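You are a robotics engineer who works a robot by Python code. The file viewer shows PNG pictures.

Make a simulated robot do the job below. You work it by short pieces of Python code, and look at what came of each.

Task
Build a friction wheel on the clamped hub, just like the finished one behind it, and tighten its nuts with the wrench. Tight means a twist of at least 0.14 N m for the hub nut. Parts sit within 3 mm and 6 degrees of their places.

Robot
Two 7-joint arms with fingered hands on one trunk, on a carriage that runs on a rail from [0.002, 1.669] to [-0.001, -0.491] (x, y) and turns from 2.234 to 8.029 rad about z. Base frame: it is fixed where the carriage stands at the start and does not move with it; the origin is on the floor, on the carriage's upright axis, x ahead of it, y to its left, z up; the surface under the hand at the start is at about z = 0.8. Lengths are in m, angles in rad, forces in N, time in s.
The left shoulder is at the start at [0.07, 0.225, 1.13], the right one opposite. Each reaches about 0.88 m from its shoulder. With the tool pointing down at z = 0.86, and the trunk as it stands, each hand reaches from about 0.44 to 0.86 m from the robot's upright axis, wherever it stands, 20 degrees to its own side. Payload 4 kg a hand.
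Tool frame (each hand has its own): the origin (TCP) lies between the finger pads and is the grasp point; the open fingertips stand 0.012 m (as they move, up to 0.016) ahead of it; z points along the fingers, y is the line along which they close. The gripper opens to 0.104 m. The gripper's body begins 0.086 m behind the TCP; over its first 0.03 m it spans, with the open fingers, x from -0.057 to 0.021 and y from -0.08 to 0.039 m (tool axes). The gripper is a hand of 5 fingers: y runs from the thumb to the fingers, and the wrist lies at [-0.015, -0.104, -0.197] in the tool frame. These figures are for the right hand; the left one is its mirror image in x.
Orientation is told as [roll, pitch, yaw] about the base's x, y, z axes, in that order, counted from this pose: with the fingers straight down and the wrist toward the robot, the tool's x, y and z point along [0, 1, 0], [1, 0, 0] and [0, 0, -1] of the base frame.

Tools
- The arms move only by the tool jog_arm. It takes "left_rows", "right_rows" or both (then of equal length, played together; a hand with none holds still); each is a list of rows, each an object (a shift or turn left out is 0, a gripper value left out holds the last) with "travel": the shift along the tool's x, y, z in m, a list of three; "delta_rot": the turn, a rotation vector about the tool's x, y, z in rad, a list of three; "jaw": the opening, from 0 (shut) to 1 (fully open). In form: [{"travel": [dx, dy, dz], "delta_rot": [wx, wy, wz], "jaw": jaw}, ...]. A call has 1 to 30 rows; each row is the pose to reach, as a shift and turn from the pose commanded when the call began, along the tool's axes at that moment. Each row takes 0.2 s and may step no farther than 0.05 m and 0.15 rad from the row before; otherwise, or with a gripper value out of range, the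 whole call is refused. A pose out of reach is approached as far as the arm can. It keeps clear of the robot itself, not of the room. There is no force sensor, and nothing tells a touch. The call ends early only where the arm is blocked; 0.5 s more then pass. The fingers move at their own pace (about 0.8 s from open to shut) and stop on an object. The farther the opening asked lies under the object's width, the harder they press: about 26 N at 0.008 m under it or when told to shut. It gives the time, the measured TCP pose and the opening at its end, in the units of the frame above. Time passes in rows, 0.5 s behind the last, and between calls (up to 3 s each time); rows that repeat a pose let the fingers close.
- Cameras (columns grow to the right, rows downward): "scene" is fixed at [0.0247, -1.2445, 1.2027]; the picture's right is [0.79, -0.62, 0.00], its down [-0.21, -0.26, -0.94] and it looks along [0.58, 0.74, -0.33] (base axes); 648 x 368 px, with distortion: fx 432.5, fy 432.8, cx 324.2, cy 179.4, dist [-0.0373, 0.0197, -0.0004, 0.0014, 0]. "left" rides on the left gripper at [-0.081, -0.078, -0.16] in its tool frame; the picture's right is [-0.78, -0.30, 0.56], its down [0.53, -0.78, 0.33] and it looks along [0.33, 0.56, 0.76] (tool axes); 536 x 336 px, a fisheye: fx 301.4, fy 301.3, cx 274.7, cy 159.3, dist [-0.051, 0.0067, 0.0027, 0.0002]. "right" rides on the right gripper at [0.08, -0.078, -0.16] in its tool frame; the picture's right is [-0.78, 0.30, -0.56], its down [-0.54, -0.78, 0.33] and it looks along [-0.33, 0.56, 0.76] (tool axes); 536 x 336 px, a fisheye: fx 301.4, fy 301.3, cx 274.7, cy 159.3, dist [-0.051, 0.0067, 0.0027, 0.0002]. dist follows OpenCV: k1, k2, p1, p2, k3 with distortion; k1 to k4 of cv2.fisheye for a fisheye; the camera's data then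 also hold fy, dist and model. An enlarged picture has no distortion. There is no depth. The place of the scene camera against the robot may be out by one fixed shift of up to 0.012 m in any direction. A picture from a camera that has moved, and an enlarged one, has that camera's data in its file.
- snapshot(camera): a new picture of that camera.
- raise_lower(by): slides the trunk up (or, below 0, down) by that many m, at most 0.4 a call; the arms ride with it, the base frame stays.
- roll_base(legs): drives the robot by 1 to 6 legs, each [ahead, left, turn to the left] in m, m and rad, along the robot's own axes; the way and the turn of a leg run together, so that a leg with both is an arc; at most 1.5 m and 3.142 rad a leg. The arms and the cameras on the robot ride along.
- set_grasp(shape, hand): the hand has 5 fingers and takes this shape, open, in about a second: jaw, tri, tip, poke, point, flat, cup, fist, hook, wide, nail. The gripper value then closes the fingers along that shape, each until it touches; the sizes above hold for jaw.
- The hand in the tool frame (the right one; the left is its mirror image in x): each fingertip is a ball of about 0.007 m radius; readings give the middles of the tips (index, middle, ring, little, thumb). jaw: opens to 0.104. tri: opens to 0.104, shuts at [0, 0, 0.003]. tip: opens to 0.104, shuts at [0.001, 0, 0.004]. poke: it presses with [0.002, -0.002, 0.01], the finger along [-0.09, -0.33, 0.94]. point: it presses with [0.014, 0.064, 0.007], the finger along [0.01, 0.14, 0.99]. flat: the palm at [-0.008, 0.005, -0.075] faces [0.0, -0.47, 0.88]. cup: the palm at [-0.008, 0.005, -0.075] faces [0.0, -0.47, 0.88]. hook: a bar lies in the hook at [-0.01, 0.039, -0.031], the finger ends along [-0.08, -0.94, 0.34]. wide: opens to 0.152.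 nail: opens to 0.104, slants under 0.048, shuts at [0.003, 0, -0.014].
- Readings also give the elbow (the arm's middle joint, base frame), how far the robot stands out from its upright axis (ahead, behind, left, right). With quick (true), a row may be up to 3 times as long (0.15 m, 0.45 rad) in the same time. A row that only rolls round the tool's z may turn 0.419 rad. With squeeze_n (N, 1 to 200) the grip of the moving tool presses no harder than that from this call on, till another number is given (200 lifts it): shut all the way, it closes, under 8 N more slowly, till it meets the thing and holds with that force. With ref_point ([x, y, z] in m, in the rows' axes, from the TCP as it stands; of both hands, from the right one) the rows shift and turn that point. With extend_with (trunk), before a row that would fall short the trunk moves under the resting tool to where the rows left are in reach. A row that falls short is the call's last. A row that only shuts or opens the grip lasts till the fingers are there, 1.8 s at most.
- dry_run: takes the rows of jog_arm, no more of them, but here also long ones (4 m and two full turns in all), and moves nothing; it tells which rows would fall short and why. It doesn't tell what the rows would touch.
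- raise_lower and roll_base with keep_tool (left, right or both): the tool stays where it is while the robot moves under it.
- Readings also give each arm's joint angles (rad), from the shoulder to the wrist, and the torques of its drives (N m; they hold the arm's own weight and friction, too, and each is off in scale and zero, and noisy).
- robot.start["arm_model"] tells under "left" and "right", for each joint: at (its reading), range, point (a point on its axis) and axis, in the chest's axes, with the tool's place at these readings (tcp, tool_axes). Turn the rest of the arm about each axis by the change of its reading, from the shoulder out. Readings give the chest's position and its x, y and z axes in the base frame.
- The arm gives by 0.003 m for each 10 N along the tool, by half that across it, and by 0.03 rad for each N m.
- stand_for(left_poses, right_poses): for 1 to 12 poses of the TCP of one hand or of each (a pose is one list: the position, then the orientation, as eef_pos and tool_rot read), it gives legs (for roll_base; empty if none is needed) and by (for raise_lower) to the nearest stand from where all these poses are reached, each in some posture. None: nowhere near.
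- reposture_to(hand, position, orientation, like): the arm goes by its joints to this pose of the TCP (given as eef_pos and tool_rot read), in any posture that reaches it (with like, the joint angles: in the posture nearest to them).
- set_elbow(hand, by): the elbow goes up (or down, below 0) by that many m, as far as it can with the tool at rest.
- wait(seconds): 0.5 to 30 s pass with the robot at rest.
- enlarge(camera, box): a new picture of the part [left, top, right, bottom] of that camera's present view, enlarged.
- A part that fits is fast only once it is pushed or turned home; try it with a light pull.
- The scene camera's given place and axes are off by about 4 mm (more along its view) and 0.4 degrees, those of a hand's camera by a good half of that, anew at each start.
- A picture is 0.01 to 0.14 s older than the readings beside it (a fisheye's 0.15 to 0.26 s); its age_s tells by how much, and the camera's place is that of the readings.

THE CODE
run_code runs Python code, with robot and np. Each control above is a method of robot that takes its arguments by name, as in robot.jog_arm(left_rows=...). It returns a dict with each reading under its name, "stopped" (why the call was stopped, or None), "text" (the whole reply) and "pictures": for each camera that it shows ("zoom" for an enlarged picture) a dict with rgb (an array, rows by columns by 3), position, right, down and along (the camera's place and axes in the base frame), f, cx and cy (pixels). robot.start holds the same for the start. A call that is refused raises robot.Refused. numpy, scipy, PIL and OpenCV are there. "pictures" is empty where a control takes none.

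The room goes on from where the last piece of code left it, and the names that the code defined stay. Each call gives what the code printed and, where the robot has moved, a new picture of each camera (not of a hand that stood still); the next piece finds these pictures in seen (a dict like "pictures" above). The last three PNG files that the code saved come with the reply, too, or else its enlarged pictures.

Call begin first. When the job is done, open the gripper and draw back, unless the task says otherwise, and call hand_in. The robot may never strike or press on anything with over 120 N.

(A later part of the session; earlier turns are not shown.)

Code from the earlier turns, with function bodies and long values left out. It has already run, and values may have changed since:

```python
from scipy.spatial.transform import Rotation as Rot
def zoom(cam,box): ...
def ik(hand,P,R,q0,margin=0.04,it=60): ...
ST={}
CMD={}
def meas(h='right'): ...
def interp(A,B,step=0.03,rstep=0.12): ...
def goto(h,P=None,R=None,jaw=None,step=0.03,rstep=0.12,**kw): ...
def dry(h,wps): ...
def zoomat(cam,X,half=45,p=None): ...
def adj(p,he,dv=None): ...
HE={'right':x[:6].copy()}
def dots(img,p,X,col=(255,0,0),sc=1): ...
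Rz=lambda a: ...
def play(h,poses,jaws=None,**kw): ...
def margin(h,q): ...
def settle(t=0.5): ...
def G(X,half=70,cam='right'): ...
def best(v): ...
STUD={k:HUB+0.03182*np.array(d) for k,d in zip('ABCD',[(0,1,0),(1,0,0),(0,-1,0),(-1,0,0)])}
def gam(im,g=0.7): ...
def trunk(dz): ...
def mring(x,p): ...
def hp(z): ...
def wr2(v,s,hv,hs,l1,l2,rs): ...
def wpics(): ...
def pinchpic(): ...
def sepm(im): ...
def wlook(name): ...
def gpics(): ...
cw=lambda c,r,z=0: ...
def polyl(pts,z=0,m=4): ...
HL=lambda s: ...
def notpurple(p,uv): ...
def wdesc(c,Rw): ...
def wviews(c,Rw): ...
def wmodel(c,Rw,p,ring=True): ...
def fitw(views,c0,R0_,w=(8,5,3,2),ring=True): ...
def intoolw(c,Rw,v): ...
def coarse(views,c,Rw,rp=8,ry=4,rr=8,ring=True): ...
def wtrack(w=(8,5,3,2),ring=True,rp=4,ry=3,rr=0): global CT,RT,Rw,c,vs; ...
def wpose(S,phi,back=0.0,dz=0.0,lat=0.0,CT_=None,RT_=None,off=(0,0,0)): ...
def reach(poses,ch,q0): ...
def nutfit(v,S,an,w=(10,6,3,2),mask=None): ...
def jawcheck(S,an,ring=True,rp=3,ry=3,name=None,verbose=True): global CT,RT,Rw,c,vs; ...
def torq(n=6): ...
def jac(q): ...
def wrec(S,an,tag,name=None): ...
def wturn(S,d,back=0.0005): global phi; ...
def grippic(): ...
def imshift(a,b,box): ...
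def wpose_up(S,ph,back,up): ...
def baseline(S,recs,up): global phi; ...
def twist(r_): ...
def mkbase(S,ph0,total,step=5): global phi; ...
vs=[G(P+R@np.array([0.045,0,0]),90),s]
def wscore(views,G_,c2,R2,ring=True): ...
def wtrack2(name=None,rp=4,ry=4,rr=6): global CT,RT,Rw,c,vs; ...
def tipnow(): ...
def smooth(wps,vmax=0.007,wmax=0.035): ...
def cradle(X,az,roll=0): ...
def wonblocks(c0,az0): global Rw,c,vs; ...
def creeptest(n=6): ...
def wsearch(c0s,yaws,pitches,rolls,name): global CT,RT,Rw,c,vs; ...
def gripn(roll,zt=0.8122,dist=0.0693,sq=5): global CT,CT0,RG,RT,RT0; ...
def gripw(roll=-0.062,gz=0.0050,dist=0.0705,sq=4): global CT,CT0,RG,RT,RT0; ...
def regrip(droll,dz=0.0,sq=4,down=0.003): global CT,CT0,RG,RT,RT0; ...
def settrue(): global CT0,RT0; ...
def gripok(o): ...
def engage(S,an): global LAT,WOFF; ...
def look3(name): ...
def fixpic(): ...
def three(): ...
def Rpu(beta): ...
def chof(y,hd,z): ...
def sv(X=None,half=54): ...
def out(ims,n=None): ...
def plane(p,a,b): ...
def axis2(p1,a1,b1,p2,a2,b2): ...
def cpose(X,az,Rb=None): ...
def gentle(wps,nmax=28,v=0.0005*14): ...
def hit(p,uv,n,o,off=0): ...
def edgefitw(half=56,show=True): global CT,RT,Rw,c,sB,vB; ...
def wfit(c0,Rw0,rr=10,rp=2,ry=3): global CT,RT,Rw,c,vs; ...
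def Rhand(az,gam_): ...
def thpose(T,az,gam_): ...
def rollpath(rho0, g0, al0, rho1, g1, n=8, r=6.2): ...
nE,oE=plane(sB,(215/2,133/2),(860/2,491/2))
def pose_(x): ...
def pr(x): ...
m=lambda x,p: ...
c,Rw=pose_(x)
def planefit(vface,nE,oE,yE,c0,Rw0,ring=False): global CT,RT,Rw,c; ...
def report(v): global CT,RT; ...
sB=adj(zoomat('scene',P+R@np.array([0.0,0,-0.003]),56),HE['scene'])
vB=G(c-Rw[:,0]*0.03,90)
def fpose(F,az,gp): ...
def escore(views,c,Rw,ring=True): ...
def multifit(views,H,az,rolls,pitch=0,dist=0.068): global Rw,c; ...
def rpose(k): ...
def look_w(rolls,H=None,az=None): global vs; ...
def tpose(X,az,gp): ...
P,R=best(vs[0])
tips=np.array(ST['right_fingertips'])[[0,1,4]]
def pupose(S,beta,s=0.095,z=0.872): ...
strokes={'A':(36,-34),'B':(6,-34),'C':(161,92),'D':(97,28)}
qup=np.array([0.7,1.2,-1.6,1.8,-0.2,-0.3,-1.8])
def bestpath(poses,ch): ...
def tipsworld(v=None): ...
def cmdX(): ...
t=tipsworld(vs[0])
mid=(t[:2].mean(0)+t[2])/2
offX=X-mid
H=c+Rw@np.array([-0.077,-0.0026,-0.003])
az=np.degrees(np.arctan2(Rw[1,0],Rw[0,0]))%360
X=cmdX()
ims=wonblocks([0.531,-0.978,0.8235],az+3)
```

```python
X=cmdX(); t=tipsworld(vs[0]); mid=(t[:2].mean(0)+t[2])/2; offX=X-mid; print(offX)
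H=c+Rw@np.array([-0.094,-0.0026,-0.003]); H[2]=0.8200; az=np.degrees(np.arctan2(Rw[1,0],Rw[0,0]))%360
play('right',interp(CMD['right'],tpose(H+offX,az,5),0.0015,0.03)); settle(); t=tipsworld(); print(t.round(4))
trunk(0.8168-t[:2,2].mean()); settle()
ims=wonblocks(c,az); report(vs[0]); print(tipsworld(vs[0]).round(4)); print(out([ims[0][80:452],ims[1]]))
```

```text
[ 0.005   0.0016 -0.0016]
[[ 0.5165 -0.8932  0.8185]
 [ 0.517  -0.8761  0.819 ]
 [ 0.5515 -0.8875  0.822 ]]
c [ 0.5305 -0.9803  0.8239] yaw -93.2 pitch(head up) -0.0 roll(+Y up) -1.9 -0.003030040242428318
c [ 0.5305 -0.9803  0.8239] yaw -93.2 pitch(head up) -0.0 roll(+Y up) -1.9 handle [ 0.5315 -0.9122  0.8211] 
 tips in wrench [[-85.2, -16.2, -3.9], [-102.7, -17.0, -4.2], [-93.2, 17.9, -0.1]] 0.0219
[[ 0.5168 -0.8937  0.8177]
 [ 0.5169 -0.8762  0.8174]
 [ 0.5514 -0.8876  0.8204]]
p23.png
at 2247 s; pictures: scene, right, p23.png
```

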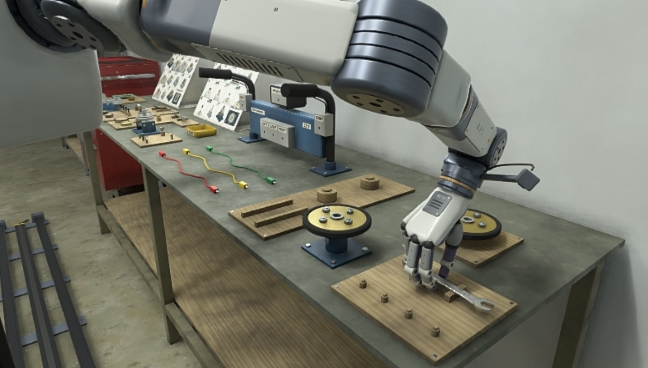

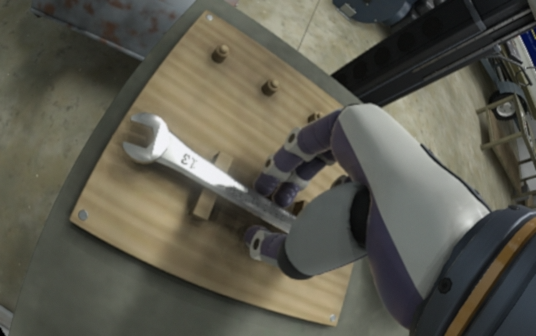

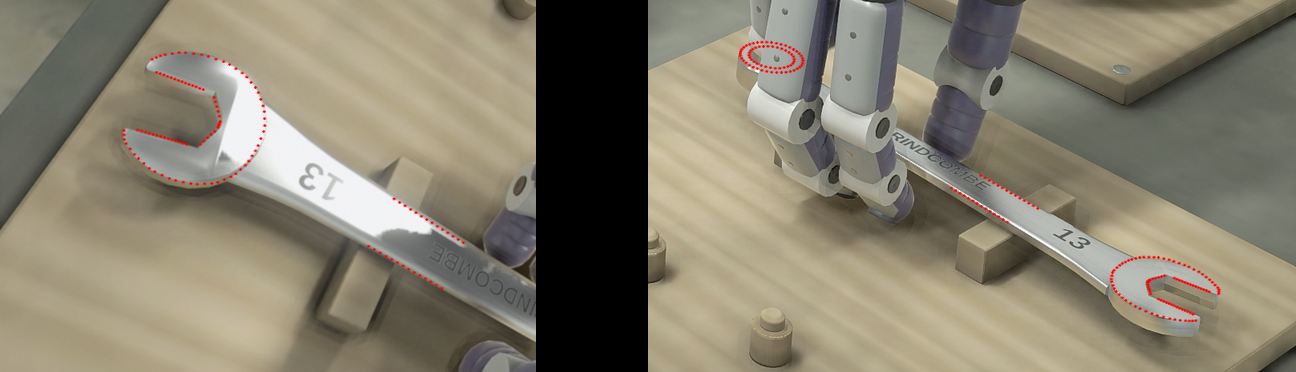

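```python
goto('right',jaw=0.11); settle(); goto('right',jaw=0.05); settle(); print(ST['right_opening'],(np.array(ST['right_fingertips'])[[0,1,4]]*1000).round(1).tolist())
def views2():
    global sB,vB
    P,R=meas(); sB=adj(zoomat('scene',P+R@np.array([0.02,0,0]),58),HE['scene']); vB=G(P+R@np.array([0.05,0,0]),100); return [gam(sB['rgb']),gam(vB['rgb']),gam(zoom('right',[215,150,315,250])['rgb'])]
print(out(views2()))
```

```text
0.0036 [[7.9, 8.0, 3.0], [-8.8, 7.0, 3.5], [1.2, -4.8, 1.8]]
p24.png
at 2250 s; pictures: scene, right, p24.png
```

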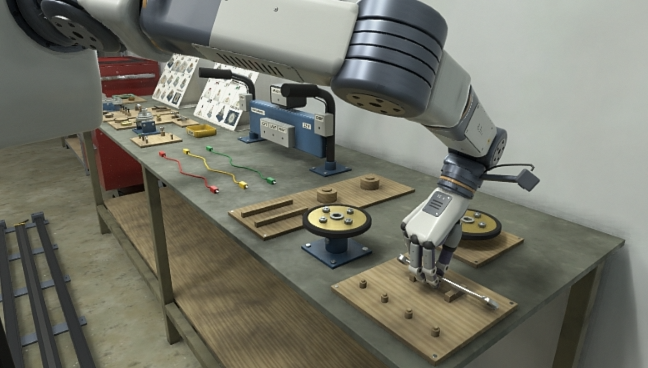

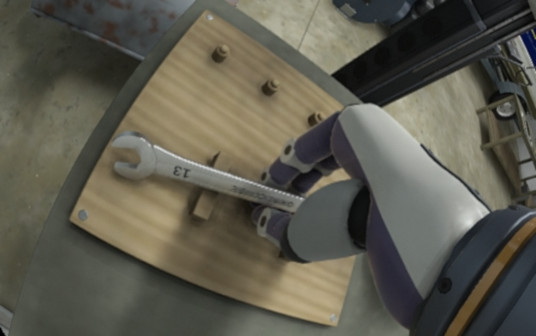

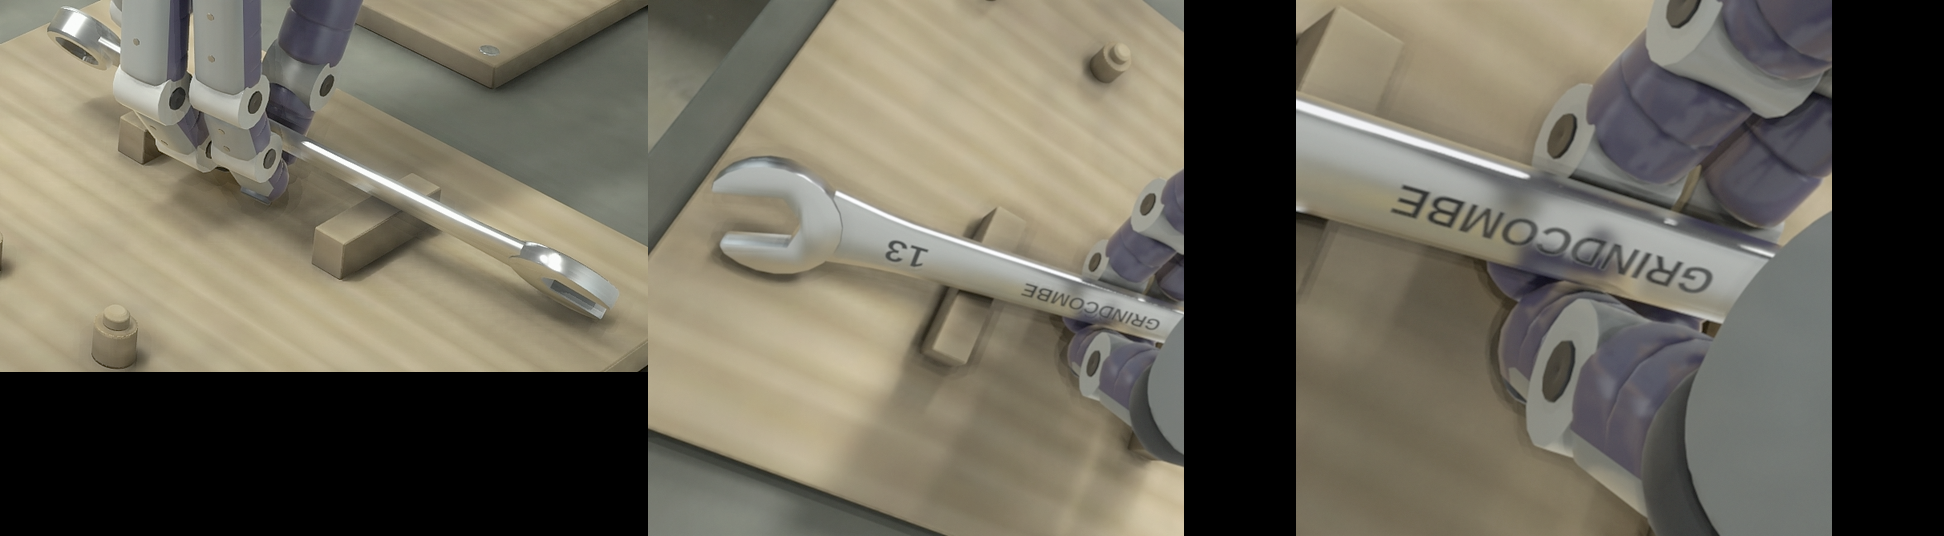

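```python
def facefit(H,az,rolls,pitch=0,dist=0.094):
    global c,Rw
    res=[]
    for r_ in rolls:
        R0_=Rz(np.radians(az))@Rot.from_rotvec([0,-np.radians(pitch),0]).as_matrix()@Rot.from_rotvec([np.radians(r_),0,0]).as_matrix(); c0=np.array(H)-R0_@np.array([-dist,-0.0026,-0.003])
        c0,R0_=coarse([vB],c0,R0_,6,6,0,False)
        x,res_,im=planefit(vB,nE,oE,-0.0066,c0,R0_); res.append((escore([vB],c,Rw)[0],c.copy(),Rw.copy(),im)); print('  ',r_,round(res[-1][0],2),wdesc(c,Rw),res_.round(2))
    s,c,Rw,im=max(res,key=lambda t:t[0]); report(vB); return [im,dots(gam(sB['rgb']),sB,wmodel(c,Rw,sB)[0])]
nE,oE=plane(sB,(310,146),(470,224))
print(out(facefit([0.531,-0.887,0.830],268,[-48,-56,-64],pitch=-3))); print(tipsworld(vB).round(4))
```

```text
-48 4.11 c [ 0.5433 -0.9811  0.8227] yaw -81.9 pitch(head up) -3.2 roll(+Y up) -55.4 [-0.01 -0.01]
   -56 4.07 c [ 0.5435 -0.9809  0.822 ] yaw -81.6 pitch(head up) -3.3 roll(+Y up) -58.4 [0.   0.01]
   -64 3.94 c [ 0.5434 -0.9809  0.8219] yaw -80.8 pitch(head up) -3.9 roll(+Y up) -59.5 [ 0. -0.]
c [ 0.5433 -0.9811  0.8227] yaw -81.9 pitch(head up) -3.2 roll(+Y up) -55.4 handle [ 0.5299 -0.9145  0.8269] 
 tips in wrench [[-88.4, 6.2, -7.6], [-104.5, 9.8, -4.8], [-92.6, 12.3, 4.9]] 0.0036
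p25.png
[[ 0.5246 -0.8942  0.8178]
 [ 0.5266 -0.8776  0.8174]
 [ 0.5376 -0.8883  0.8202]]
at 2250 s; pictures: p25.png
```

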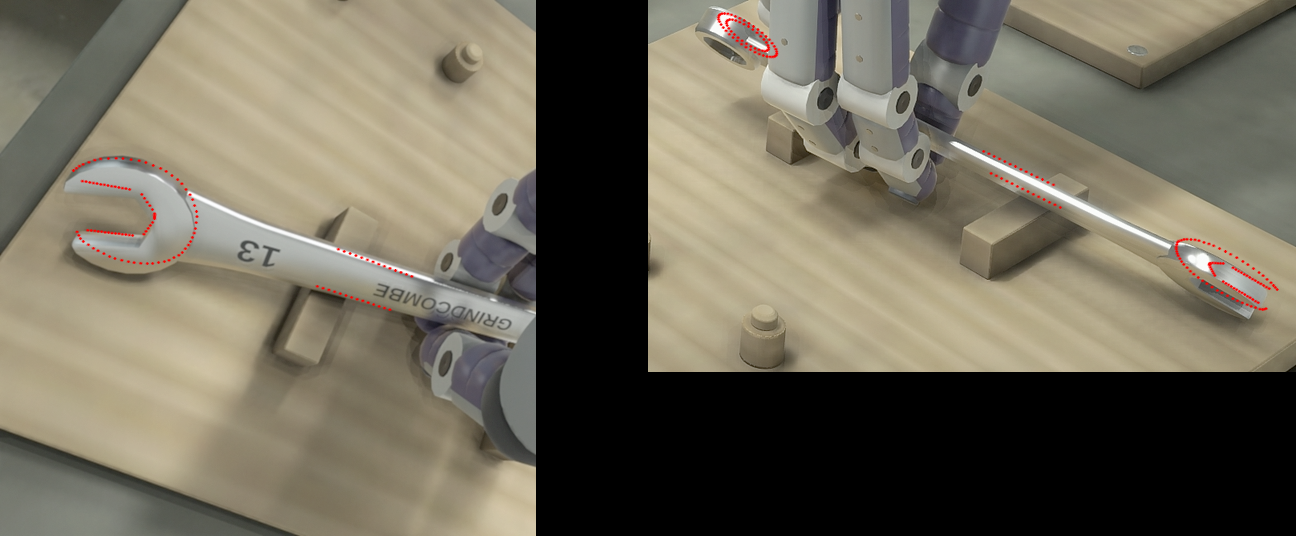

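```python
FT0=np.array([-0.0005,0.0075,0.0035])
P,R=CMD['right']; F=P+R@FT0; R2=Rhand(268,-28)
play('right',interp(CMD['right'],(F+[0,0,0.0008]-R2@FT0,R2),0.001,0.025)); settle(); ims=views2(); print(tipsworld(vB).round(4))
goto('right',jaw=0.08); settle(); ims+=views2(); print(tipsworld(vB).round(4),ST['right_opening']); print(out(ims,3))
```

```text
[[ 0.5238 -0.8964  0.8174]
 [ 0.5259 -0.8792  0.8178]
 [ 0.5379 -0.8875  0.8271]]
[[ 0.5225 -0.8947  0.8162]
 [ 0.5222 -0.878   0.8162]
 [ 0.5414 -0.8871  0.8277]] 0.0069
p26.png
at 2256 s; pictures: scene, right, p26.png
```

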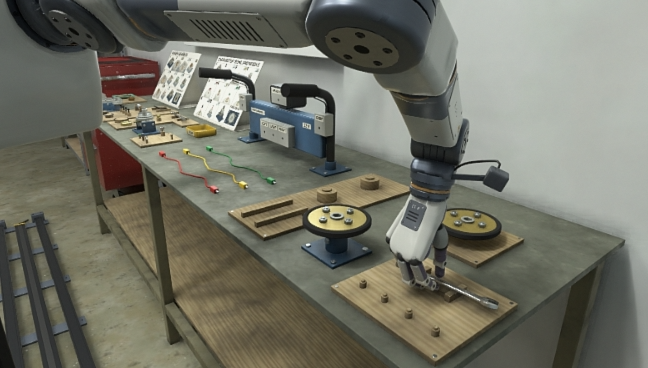

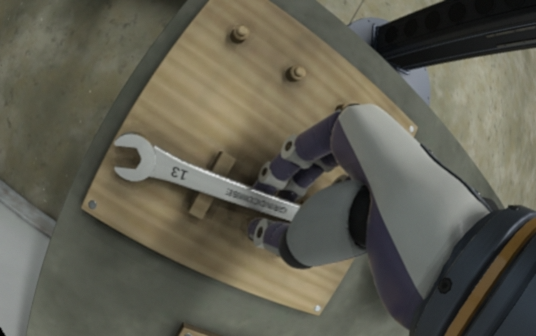

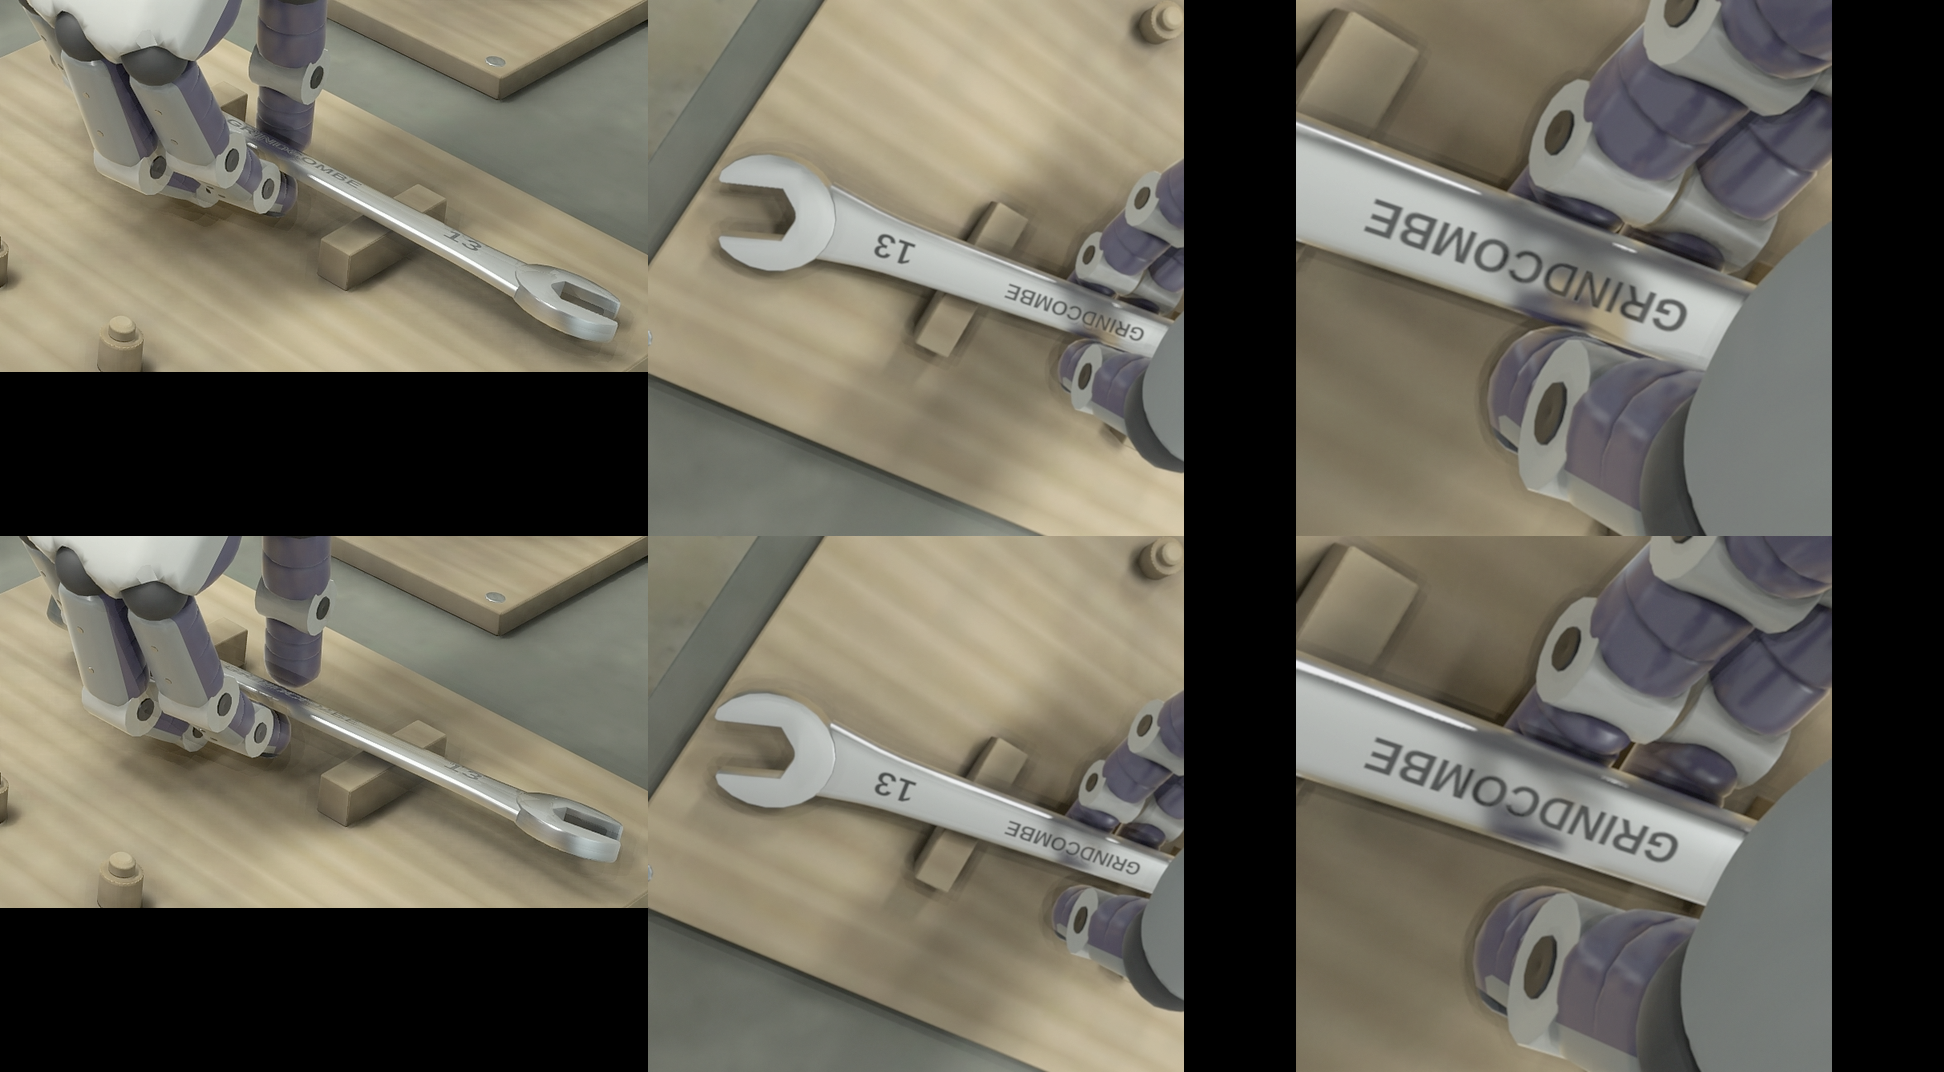

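```python
def twofit(H,az,rolls,pitch=0,dist=0.094):
    global c,Rw
    res=[]
    for r_ in rolls:
        R0_=Rz(np.radians(az))@Rot.from_rotvec([0,-np.radians(pitch),0]).as_matrix()@Rot.from_rotvec([np.radians(r_),0,0]).as_matrix(); c0=np.array(H)-R0_@np.array([-dist,-0.0026,-0.003])
        c0,R0_=coarse([vB,sB],c0,R0_,4,4,0,False)
        c1,R1,ims,d=fitw([vB,sB],c0,R0_,w=(12,8,5,3,2),ring=False); res.append((sum(escore([vB,sB],c1,R1,False)),c1,R1,ims,d)); print('  ',r_,round(res[-1][0],2),wdesc(c1,R1),round(d*1e3,1))
    s,c,Rw,ims,d=max(res,key=lambda t:t[0]); report(vB); return ims
print(out(twofit([0.528,-0.887,0.8255],277,[-12,-20,-28],pitch=-2)))
```

```text
-12 8.1 c [ 0.5442 -0.9813  0.8189] yaw -80.2 pitch(head up) -6.4 roll(+Y up) -14.4 -3.1
   -20 8.56 c [ 0.5438 -0.9813  0.8242] yaw -80.6 pitch(head up) -1.5 roll(+Y up) -17.2 -3.5
   -28 8.58 c [ 0.5438 -0.9813  0.8242] yaw -80.6 pitch(head up) -1.5 roll(+Y up) -17.3 -3.5
c [ 0.5438 -0.9813  0.8242] yaw -80.6 pitch(head up) -1.5 roll(+Y up) -17.3 handle [ 0.5294 -0.9147  0.8238] 
 tips in wrench [[-88.4, -1.9, -8.8], [-104.9, 0.4, -8.5], [-93.2, 13.6, 7.9]] 0.0069
p27.png
at 2256 s; pictures: p27.png
```

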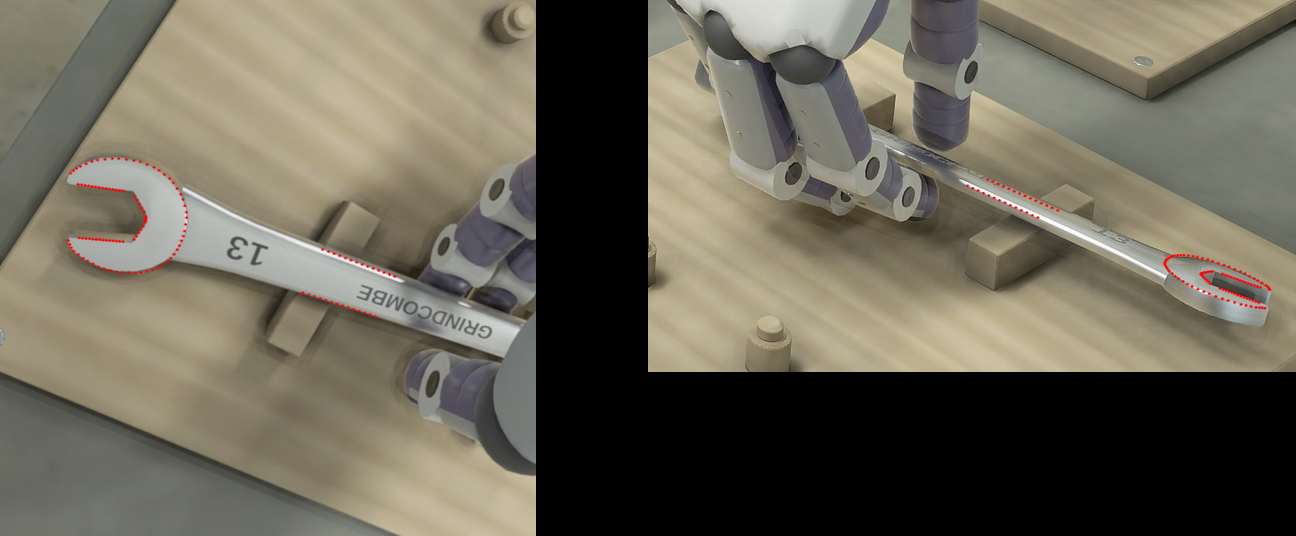

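```python
FT=np.array([0.0005,0.0102,0.0040])
P,R=CMD['right']; F=P+R@FT; U=np.array([1,0,0.])
play('right',interp(CMD['right'],(P+[0.006,0,0.0005],R),0.0012,0.025)); settle(); ims=views2(); ims=twofit([0.532,-0.887,0.8250],272,[-15,-22],pitch=-2); print(tipsworld(vB).round(4))
P,R=CMD['right']; F=P+R@FT
play('right',interp(CMD['right'],fpose(F+[-0.002,0,0.0005],268,8),0.001,0.025)); settle(); ims+=views2()[:2]; print(tipsworld(vB).round(4)); print(out(ims,2))
```

```text
-15 9.16 c [ 0.5368 -0.9826  0.8249] yaw -90.1 pitch(head up) 0.0 roll(+Y up) -21.6 -2.7
   -22 9.16 c [ 0.5368 -0.9826  0.8249] yaw -90.1 pitch(head up) 0.1 roll(+Y up) -21.6 -2.7
c [ 0.5368 -0.9826  0.8249] yaw -90.1 pitch(head up) 0.1 roll(+Y up) -21.6 handle [ 0.5334 -0.9146  0.823 ] 
 tips in wrench [[-87.1, -3.3, -7.5], [-105.1, -3.4, -7.9], [-96.1, 10.3, 9.8]] 0.0054
[[ 0.5281 -0.8955  0.8169]
 [ 0.528  -0.8775  0.8165]
 [ 0.5472 -0.8865  0.8279]]
[[ 0.5268 -0.8938  0.8174]
 [ 0.5266 -0.8777  0.818 ]
 [ 0.5487 -0.8872  0.8209]]
p28.png
at 2262 s; pictures: scene, right, p28.png
```

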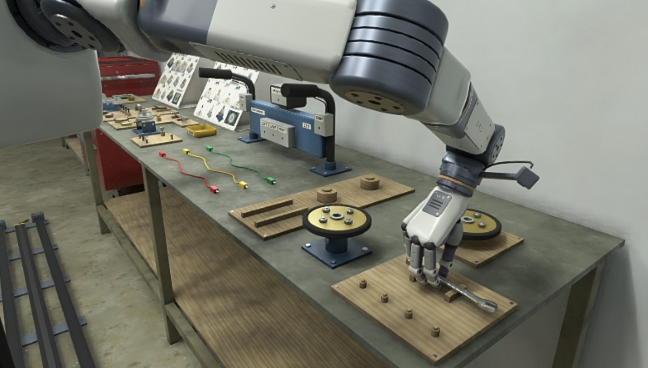

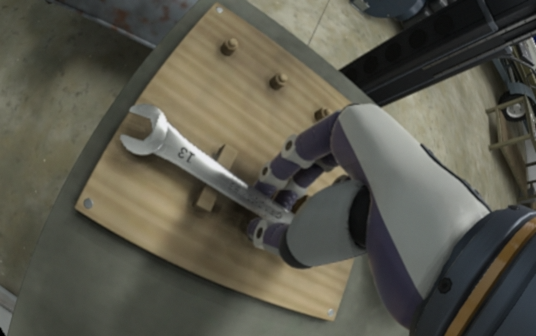

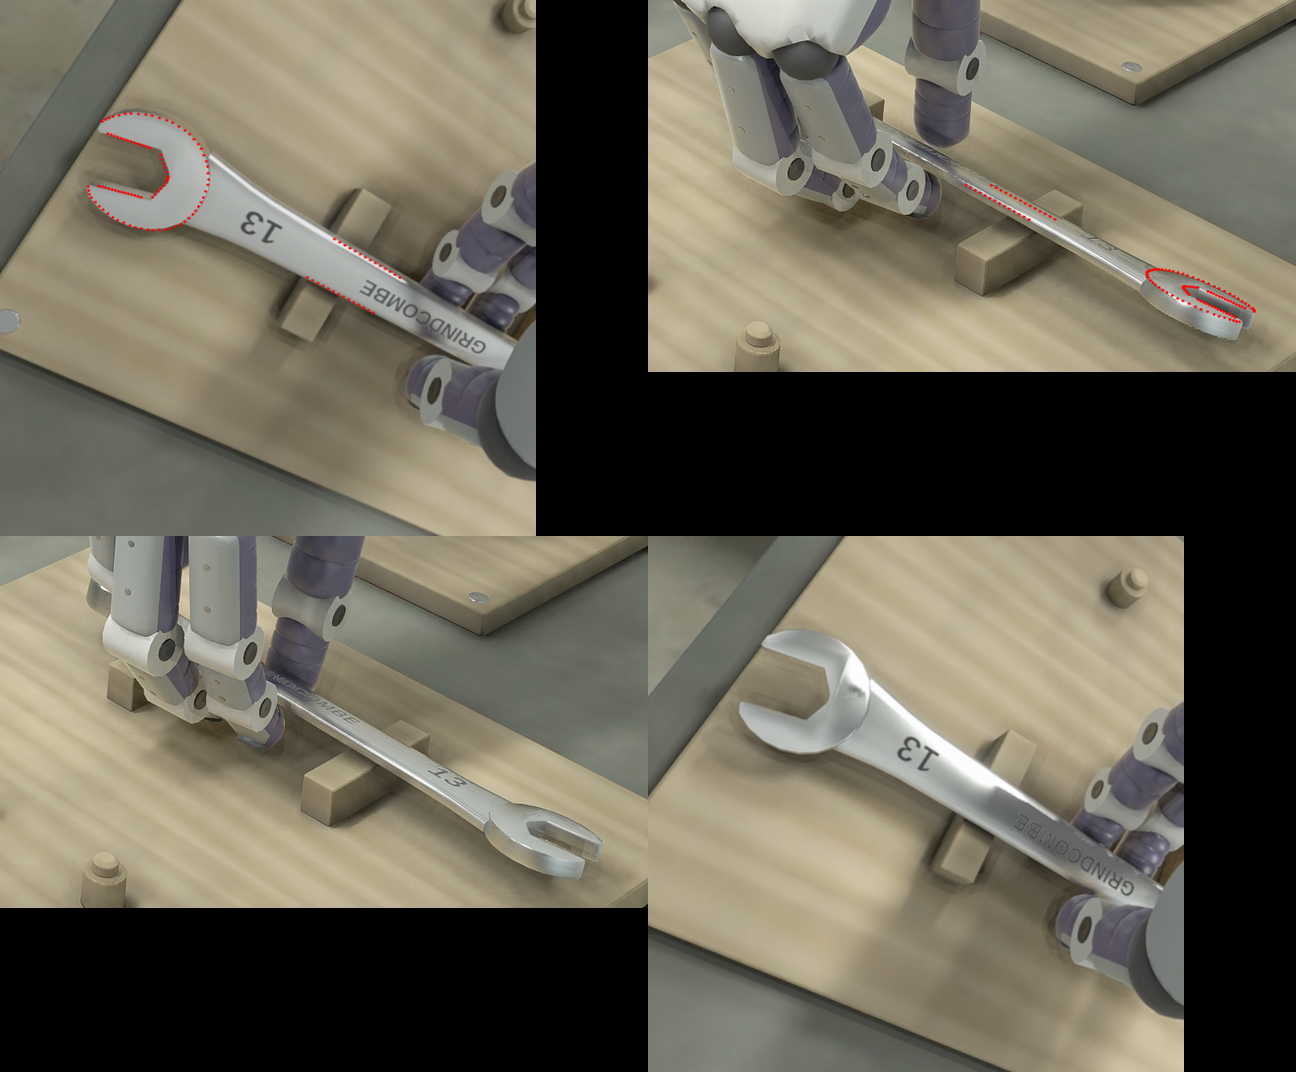

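```python
print(out(twofit([0.536,-0.887,0.8235],267,[-8,-15,-22],pitch=-1)))
```

```text
-8 9.4 c [ 0.5336 -0.9835  0.8245] yaw -93.5 pitch(head up) 0.1 roll(+Y up) -14.1 -2.8
   -15 9.41 c [ 0.5336 -0.9835  0.8245] yaw -93.5 pitch(head up) 0.0 roll(+Y up) -14.0 -2.7
   -22 9.01 c [ 0.5336 -0.9836  0.8245] yaw -93.7 pitch(head up) -0.7 roll(+Y up) -14.0 -2.7
c [ 0.5336 -0.9835  0.8245] yaw -93.5 pitch(head up) 0.0 roll(+Y up) -14.0 handle [ 0.5345 -0.9154  0.8222] 
 tips in wrench [[-89.5, -7.6, -6.6], [-105.6, -8.8, -6.3], [-97.3, 12.4, 2.0]] 0.0067
p29.png
at 2262 s; pictures: p29.png
```

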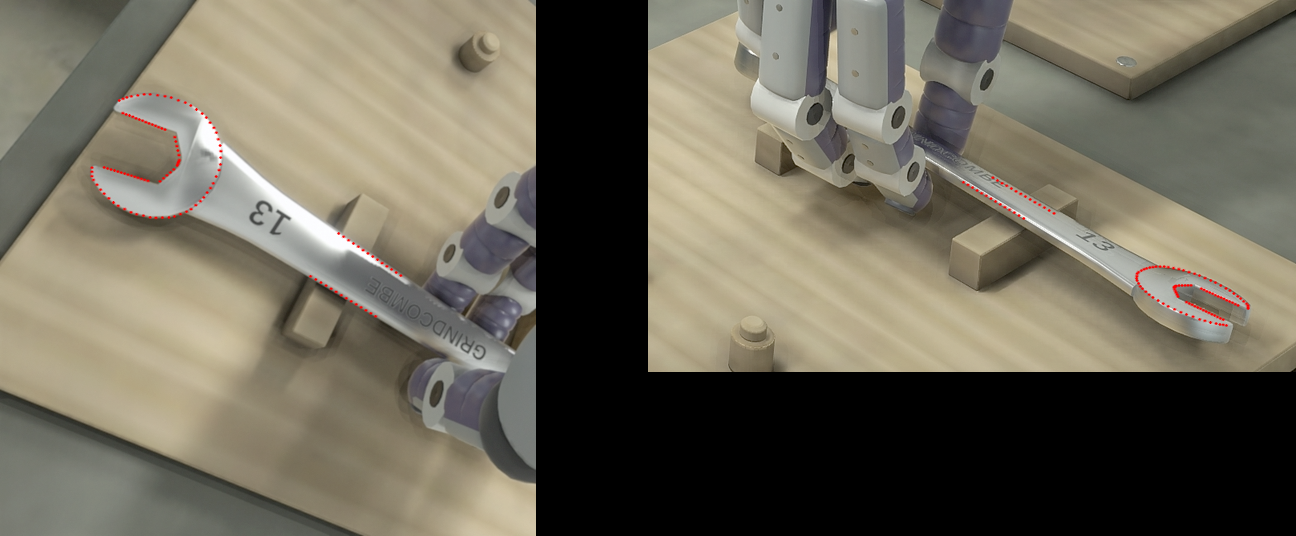

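```python
trunk(-0.0006); goto('right',jaw=0.04); settle(); print(ST['right_opening'],(np.array(ST['right_fingertips'])[[0,1,4]]*1000).round(1).tolist()); ims=views2()
P,R=CMD['right']; F=P+R@FT0; R2=Rhand(268,-30)
play('right',interp(CMD['right'],(F+[0,0,0.0012]-R2@FT0,R2),0.001,0.025)); settle(); print(tipsworld().round(4))
goto('right',jaw=0.08); settle(); ims+=views2(); print(tipsworld(vB).round(4),ST['right_opening']); print(out(ims,3))
```

```text
0.0033 [[8.4, 8.3, 4.4], [-9.8, 7.5, 3.3], [1.2, -7.0, 1.9]]
[[ 0.5288 -0.8945  0.8169]
 [ 0.5295 -0.8763  0.8182]
 [ 0.5416 -0.8873  0.8252]]
[[ 0.526  -0.8952  0.8164]
 [ 0.5273 -0.877   0.8166]
 [ 0.5454 -0.8868  0.8282]] 0.0084
p30.png
at 2269 s; pictures: scene, right, p30.png
```

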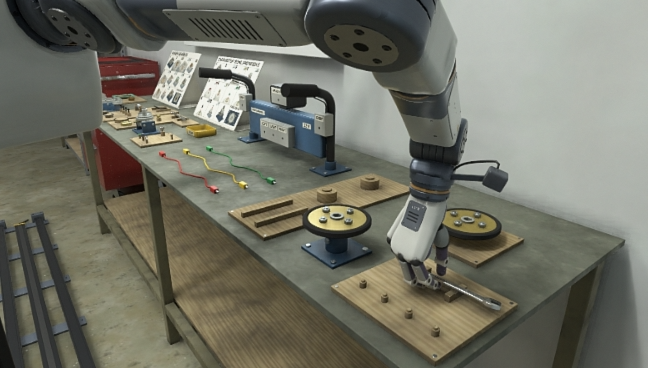

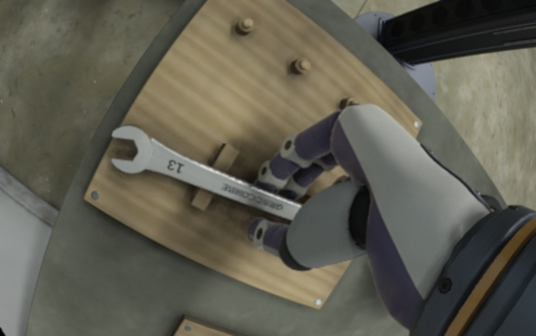

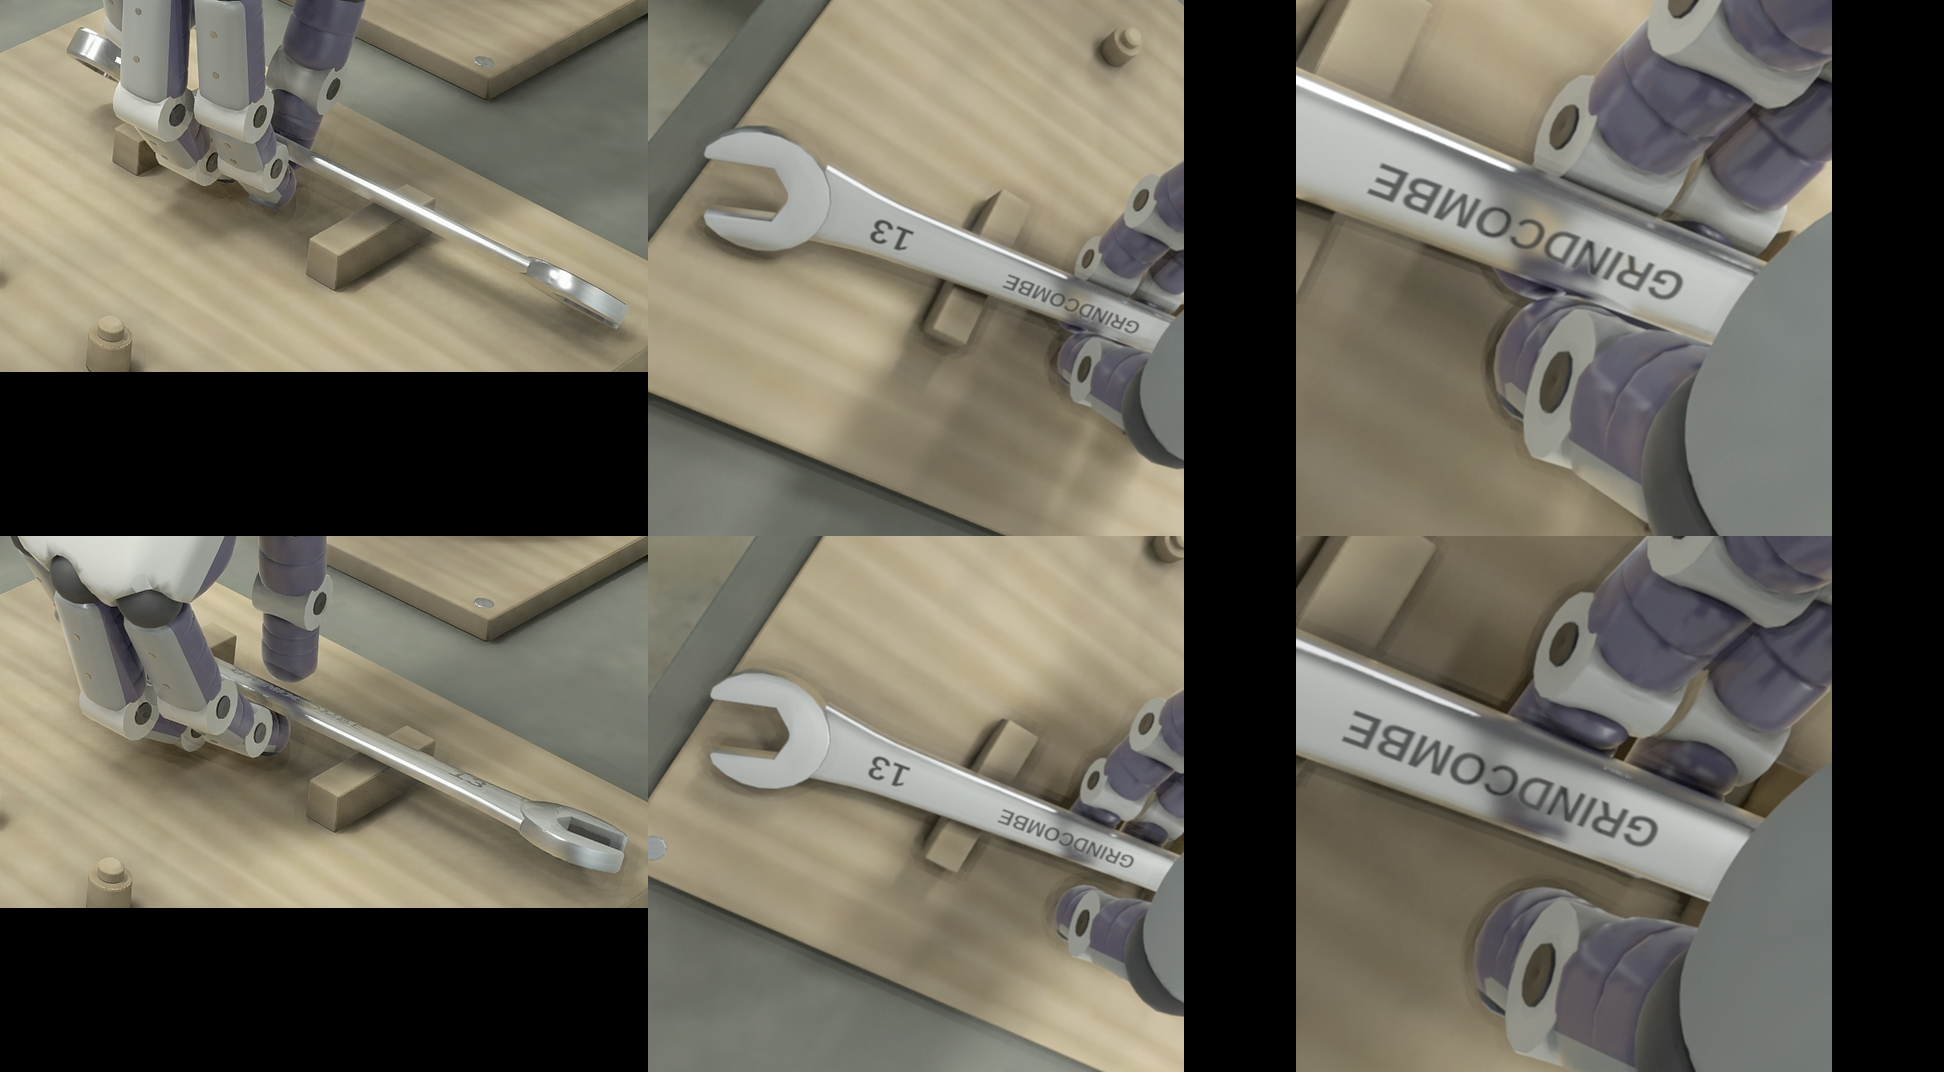

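```python
twofit([0.531,-0.887,0.8255],277,[-15],pitch=-2)
P,R=CMD['right']; play('right',interp(CMD['right'],(P+[0.005,0,0.0003],R),0.0012,0.025)); settle(); views2(); ims=twofit([0.535,-0.887,0.8245],271,[-15,-22],pitch=-1); print(tipsworld(vB).round(4)); print(out(ims))
```

```text
-15 8.71 c [ 0.5454 -0.9841  0.8238] yaw -81.7 pitch(head up) -2.2 roll(+Y up) -17.0 -3.1
c [ 0.5454 -0.9841  0.8238] yaw -81.7 pitch(head up) -2.2 roll(+Y up) -17.0 handle [ 0.5323 -0.9173  0.8244] 
 tips in wrench [[-90.4, -1.1, -9.6], [-108.1, 2.8, -8.9], [-96.3, 15.0, 7.5]] 0.0084
   -15 7.07 c [ 0.5383 -0.9839  0.8204] yaw -89.4 pitch(head up) -4.6 roll(+Y up) -11.9 0.7
   -22 7.05 c [ 0.5382 -0.9861  0.8265] yaw -90.2 pitch(head up) -1.5 roll(+Y up) -24.1 -3.8
c [ 0.5383 -0.9839  0.8204] yaw -89.4 pitch(head up) -4.6 roll(+Y up) -11.9 handle [ 0.5344 -0.916   0.8235] 
 tips in wrench [[-86.5, -3.1, -8.9], [-104.7, -1.3, -9.9], [-95.6, 13.7, 6.0]] 0.0077
[[ 0.5304 -0.8969  0.8168]
 [ 0.5317 -0.8788  0.817 ]
 [ 0.5498 -0.8886  0.8287]]
p31.png
at 2271 s; pictures: scene, right, p31.png
```

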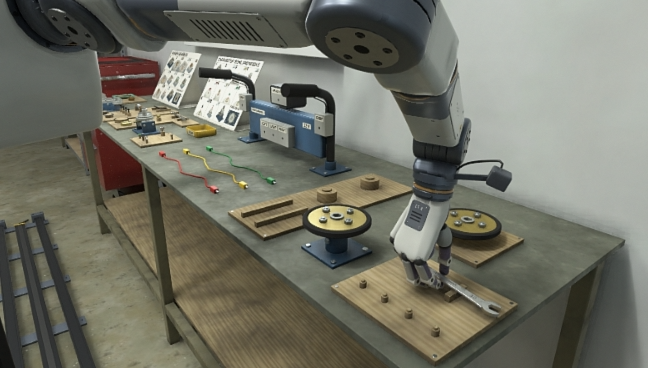

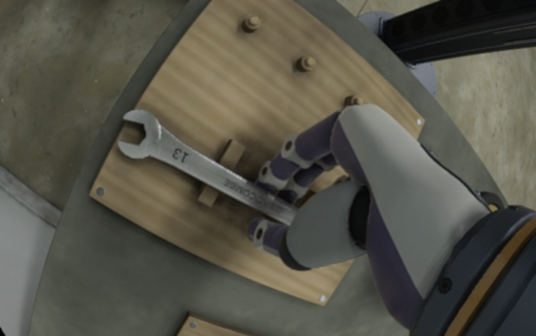

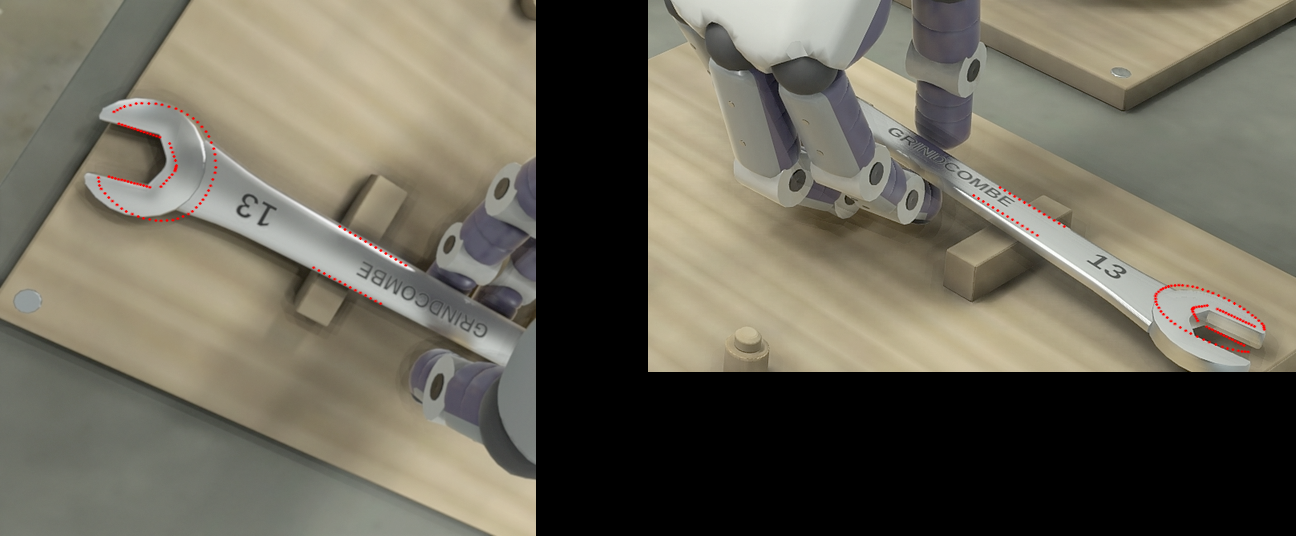

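```python
def fcmd(FTx=None): P,R=CMD['right']; return P+R@(FT if FTx is None else FTx)
F=fcmd(); play('right',interp(CMD['right'],fpose(F+[-0.001,0,0.0],268,8),0.001,0.03)); settle(); print(tipsworld().round(4))
goto('right',jaw=0.04); settle(); print(ST['right_opening'],(np.array(ST['right_fingertips'])[[0,1,4]]*1000).round(1).tolist()); ims=views2(); print(tipsworld(vB).round(4)); print(out(ims))
```

```text
[[ 0.5318 -0.8952  0.8172]
 [ 0.5331 -0.877   0.8172]
 [ 0.5543 -0.8869  0.8211]]
0.0018 [[7.6, 6.0, 4.3], [-8.9, 6.5, 2.7], [1.0, -4.1, 2.3]]
[[ 0.5371 -0.8936  0.817 ]
 [ 0.5369 -0.8771  0.8186]
 [ 0.547  -0.8873  0.8204]]
p32.png
at 2276 s; pictures: scene, right, p32.png
```

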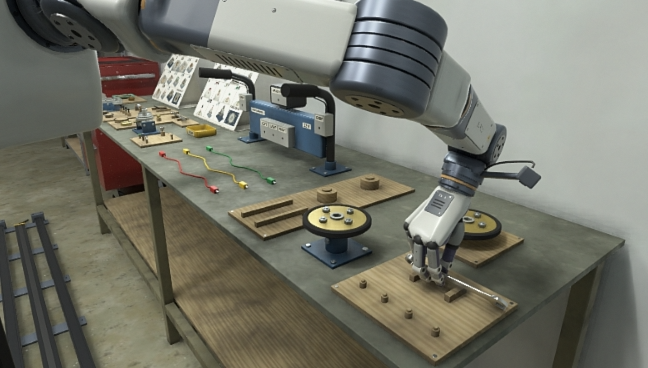

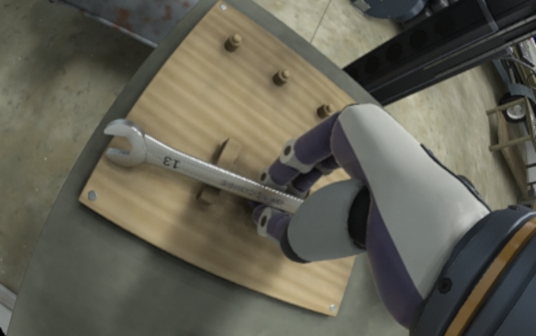

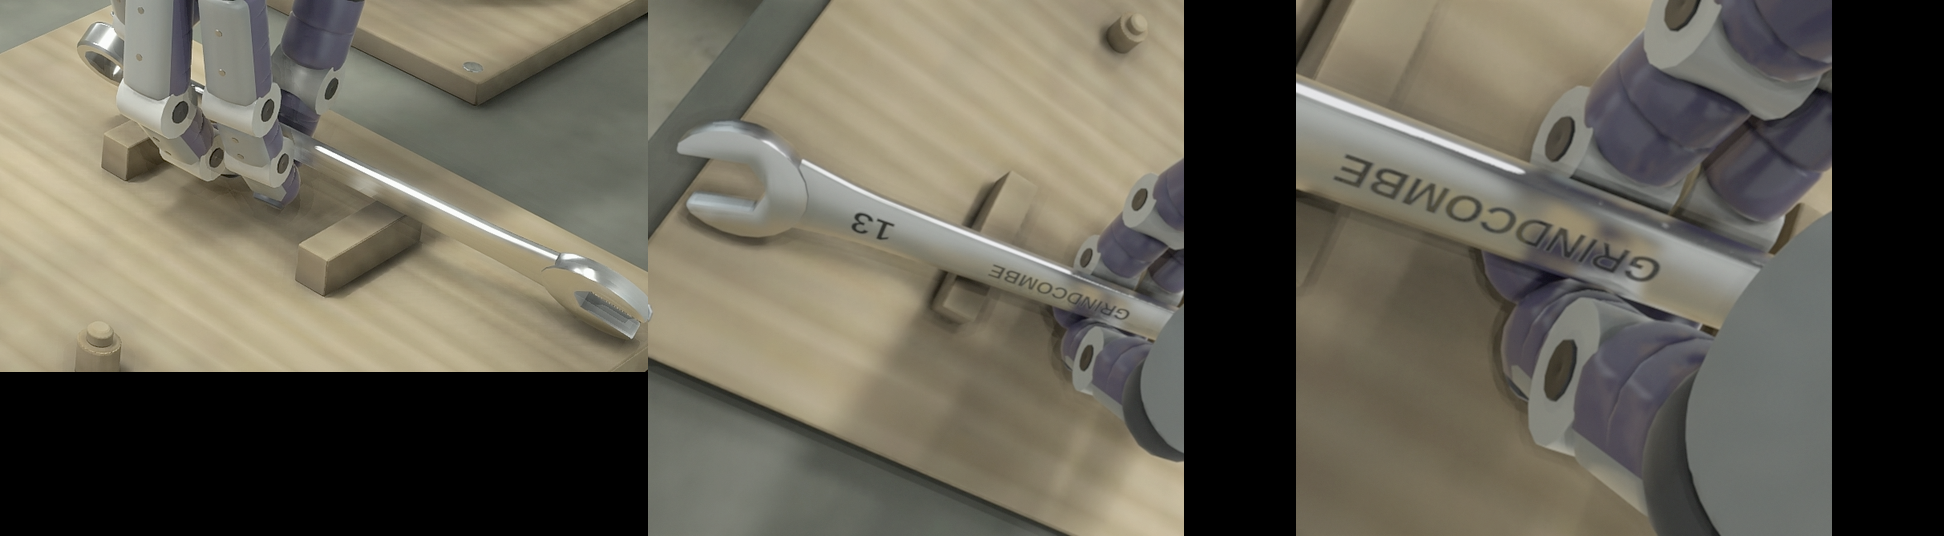

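```python
nE,oE=plane(sB,(325,153),(480,224)); facefit([0.541,-0.887,0.829],278,[-55],pitch=-3,dist=0.1)
F=fcmd(FT0)
for az_ in (272,276,280,285):
    for g in (8,17,33):
        R2=Rhand(az_,-g); print(az_,g,dry('right',[(F+[-0.008,0.003,0]-R2@FT0,R2)]).split('\n')[0][:120])
print(ST['right_joint angles'])
```

```text
-55 3.76 c [ 0.5546 -0.9883  0.8242] yaw -84.0 pitch(head up) -0.5 roll(+Y up) -57.1 [ 0.05 -0.  ]
c [ 0.5546 -0.9883  0.8242] yaw -84.0 pitch(head up) -0.5 roll(+Y up) -57.1 handle [ 0.5436 -0.9211  0.8253] 
 tips in wrench [[-95.4, 4.7, -8.3], [-111.8, 4.4, -6.2], [-100.6, 7.6, 2.4]] 0.0018
272 8 every row is in reach
272 17 every row is in reach
272 33 every row is in reach
276 8 every row is in reach
276 17 every row is in reach
276 33 every row is in reach
280 8 every row is in reach
280 17 every row is in reach
280 33 every row is in reach
285 8 every row is in reach
285 17 every row is in reach
285 33 every row is in reach
[0.833, 1.33, -1.262, 1.285, 1.691, -1.609, -2.833]
at 2276 s; pictures: scene
```

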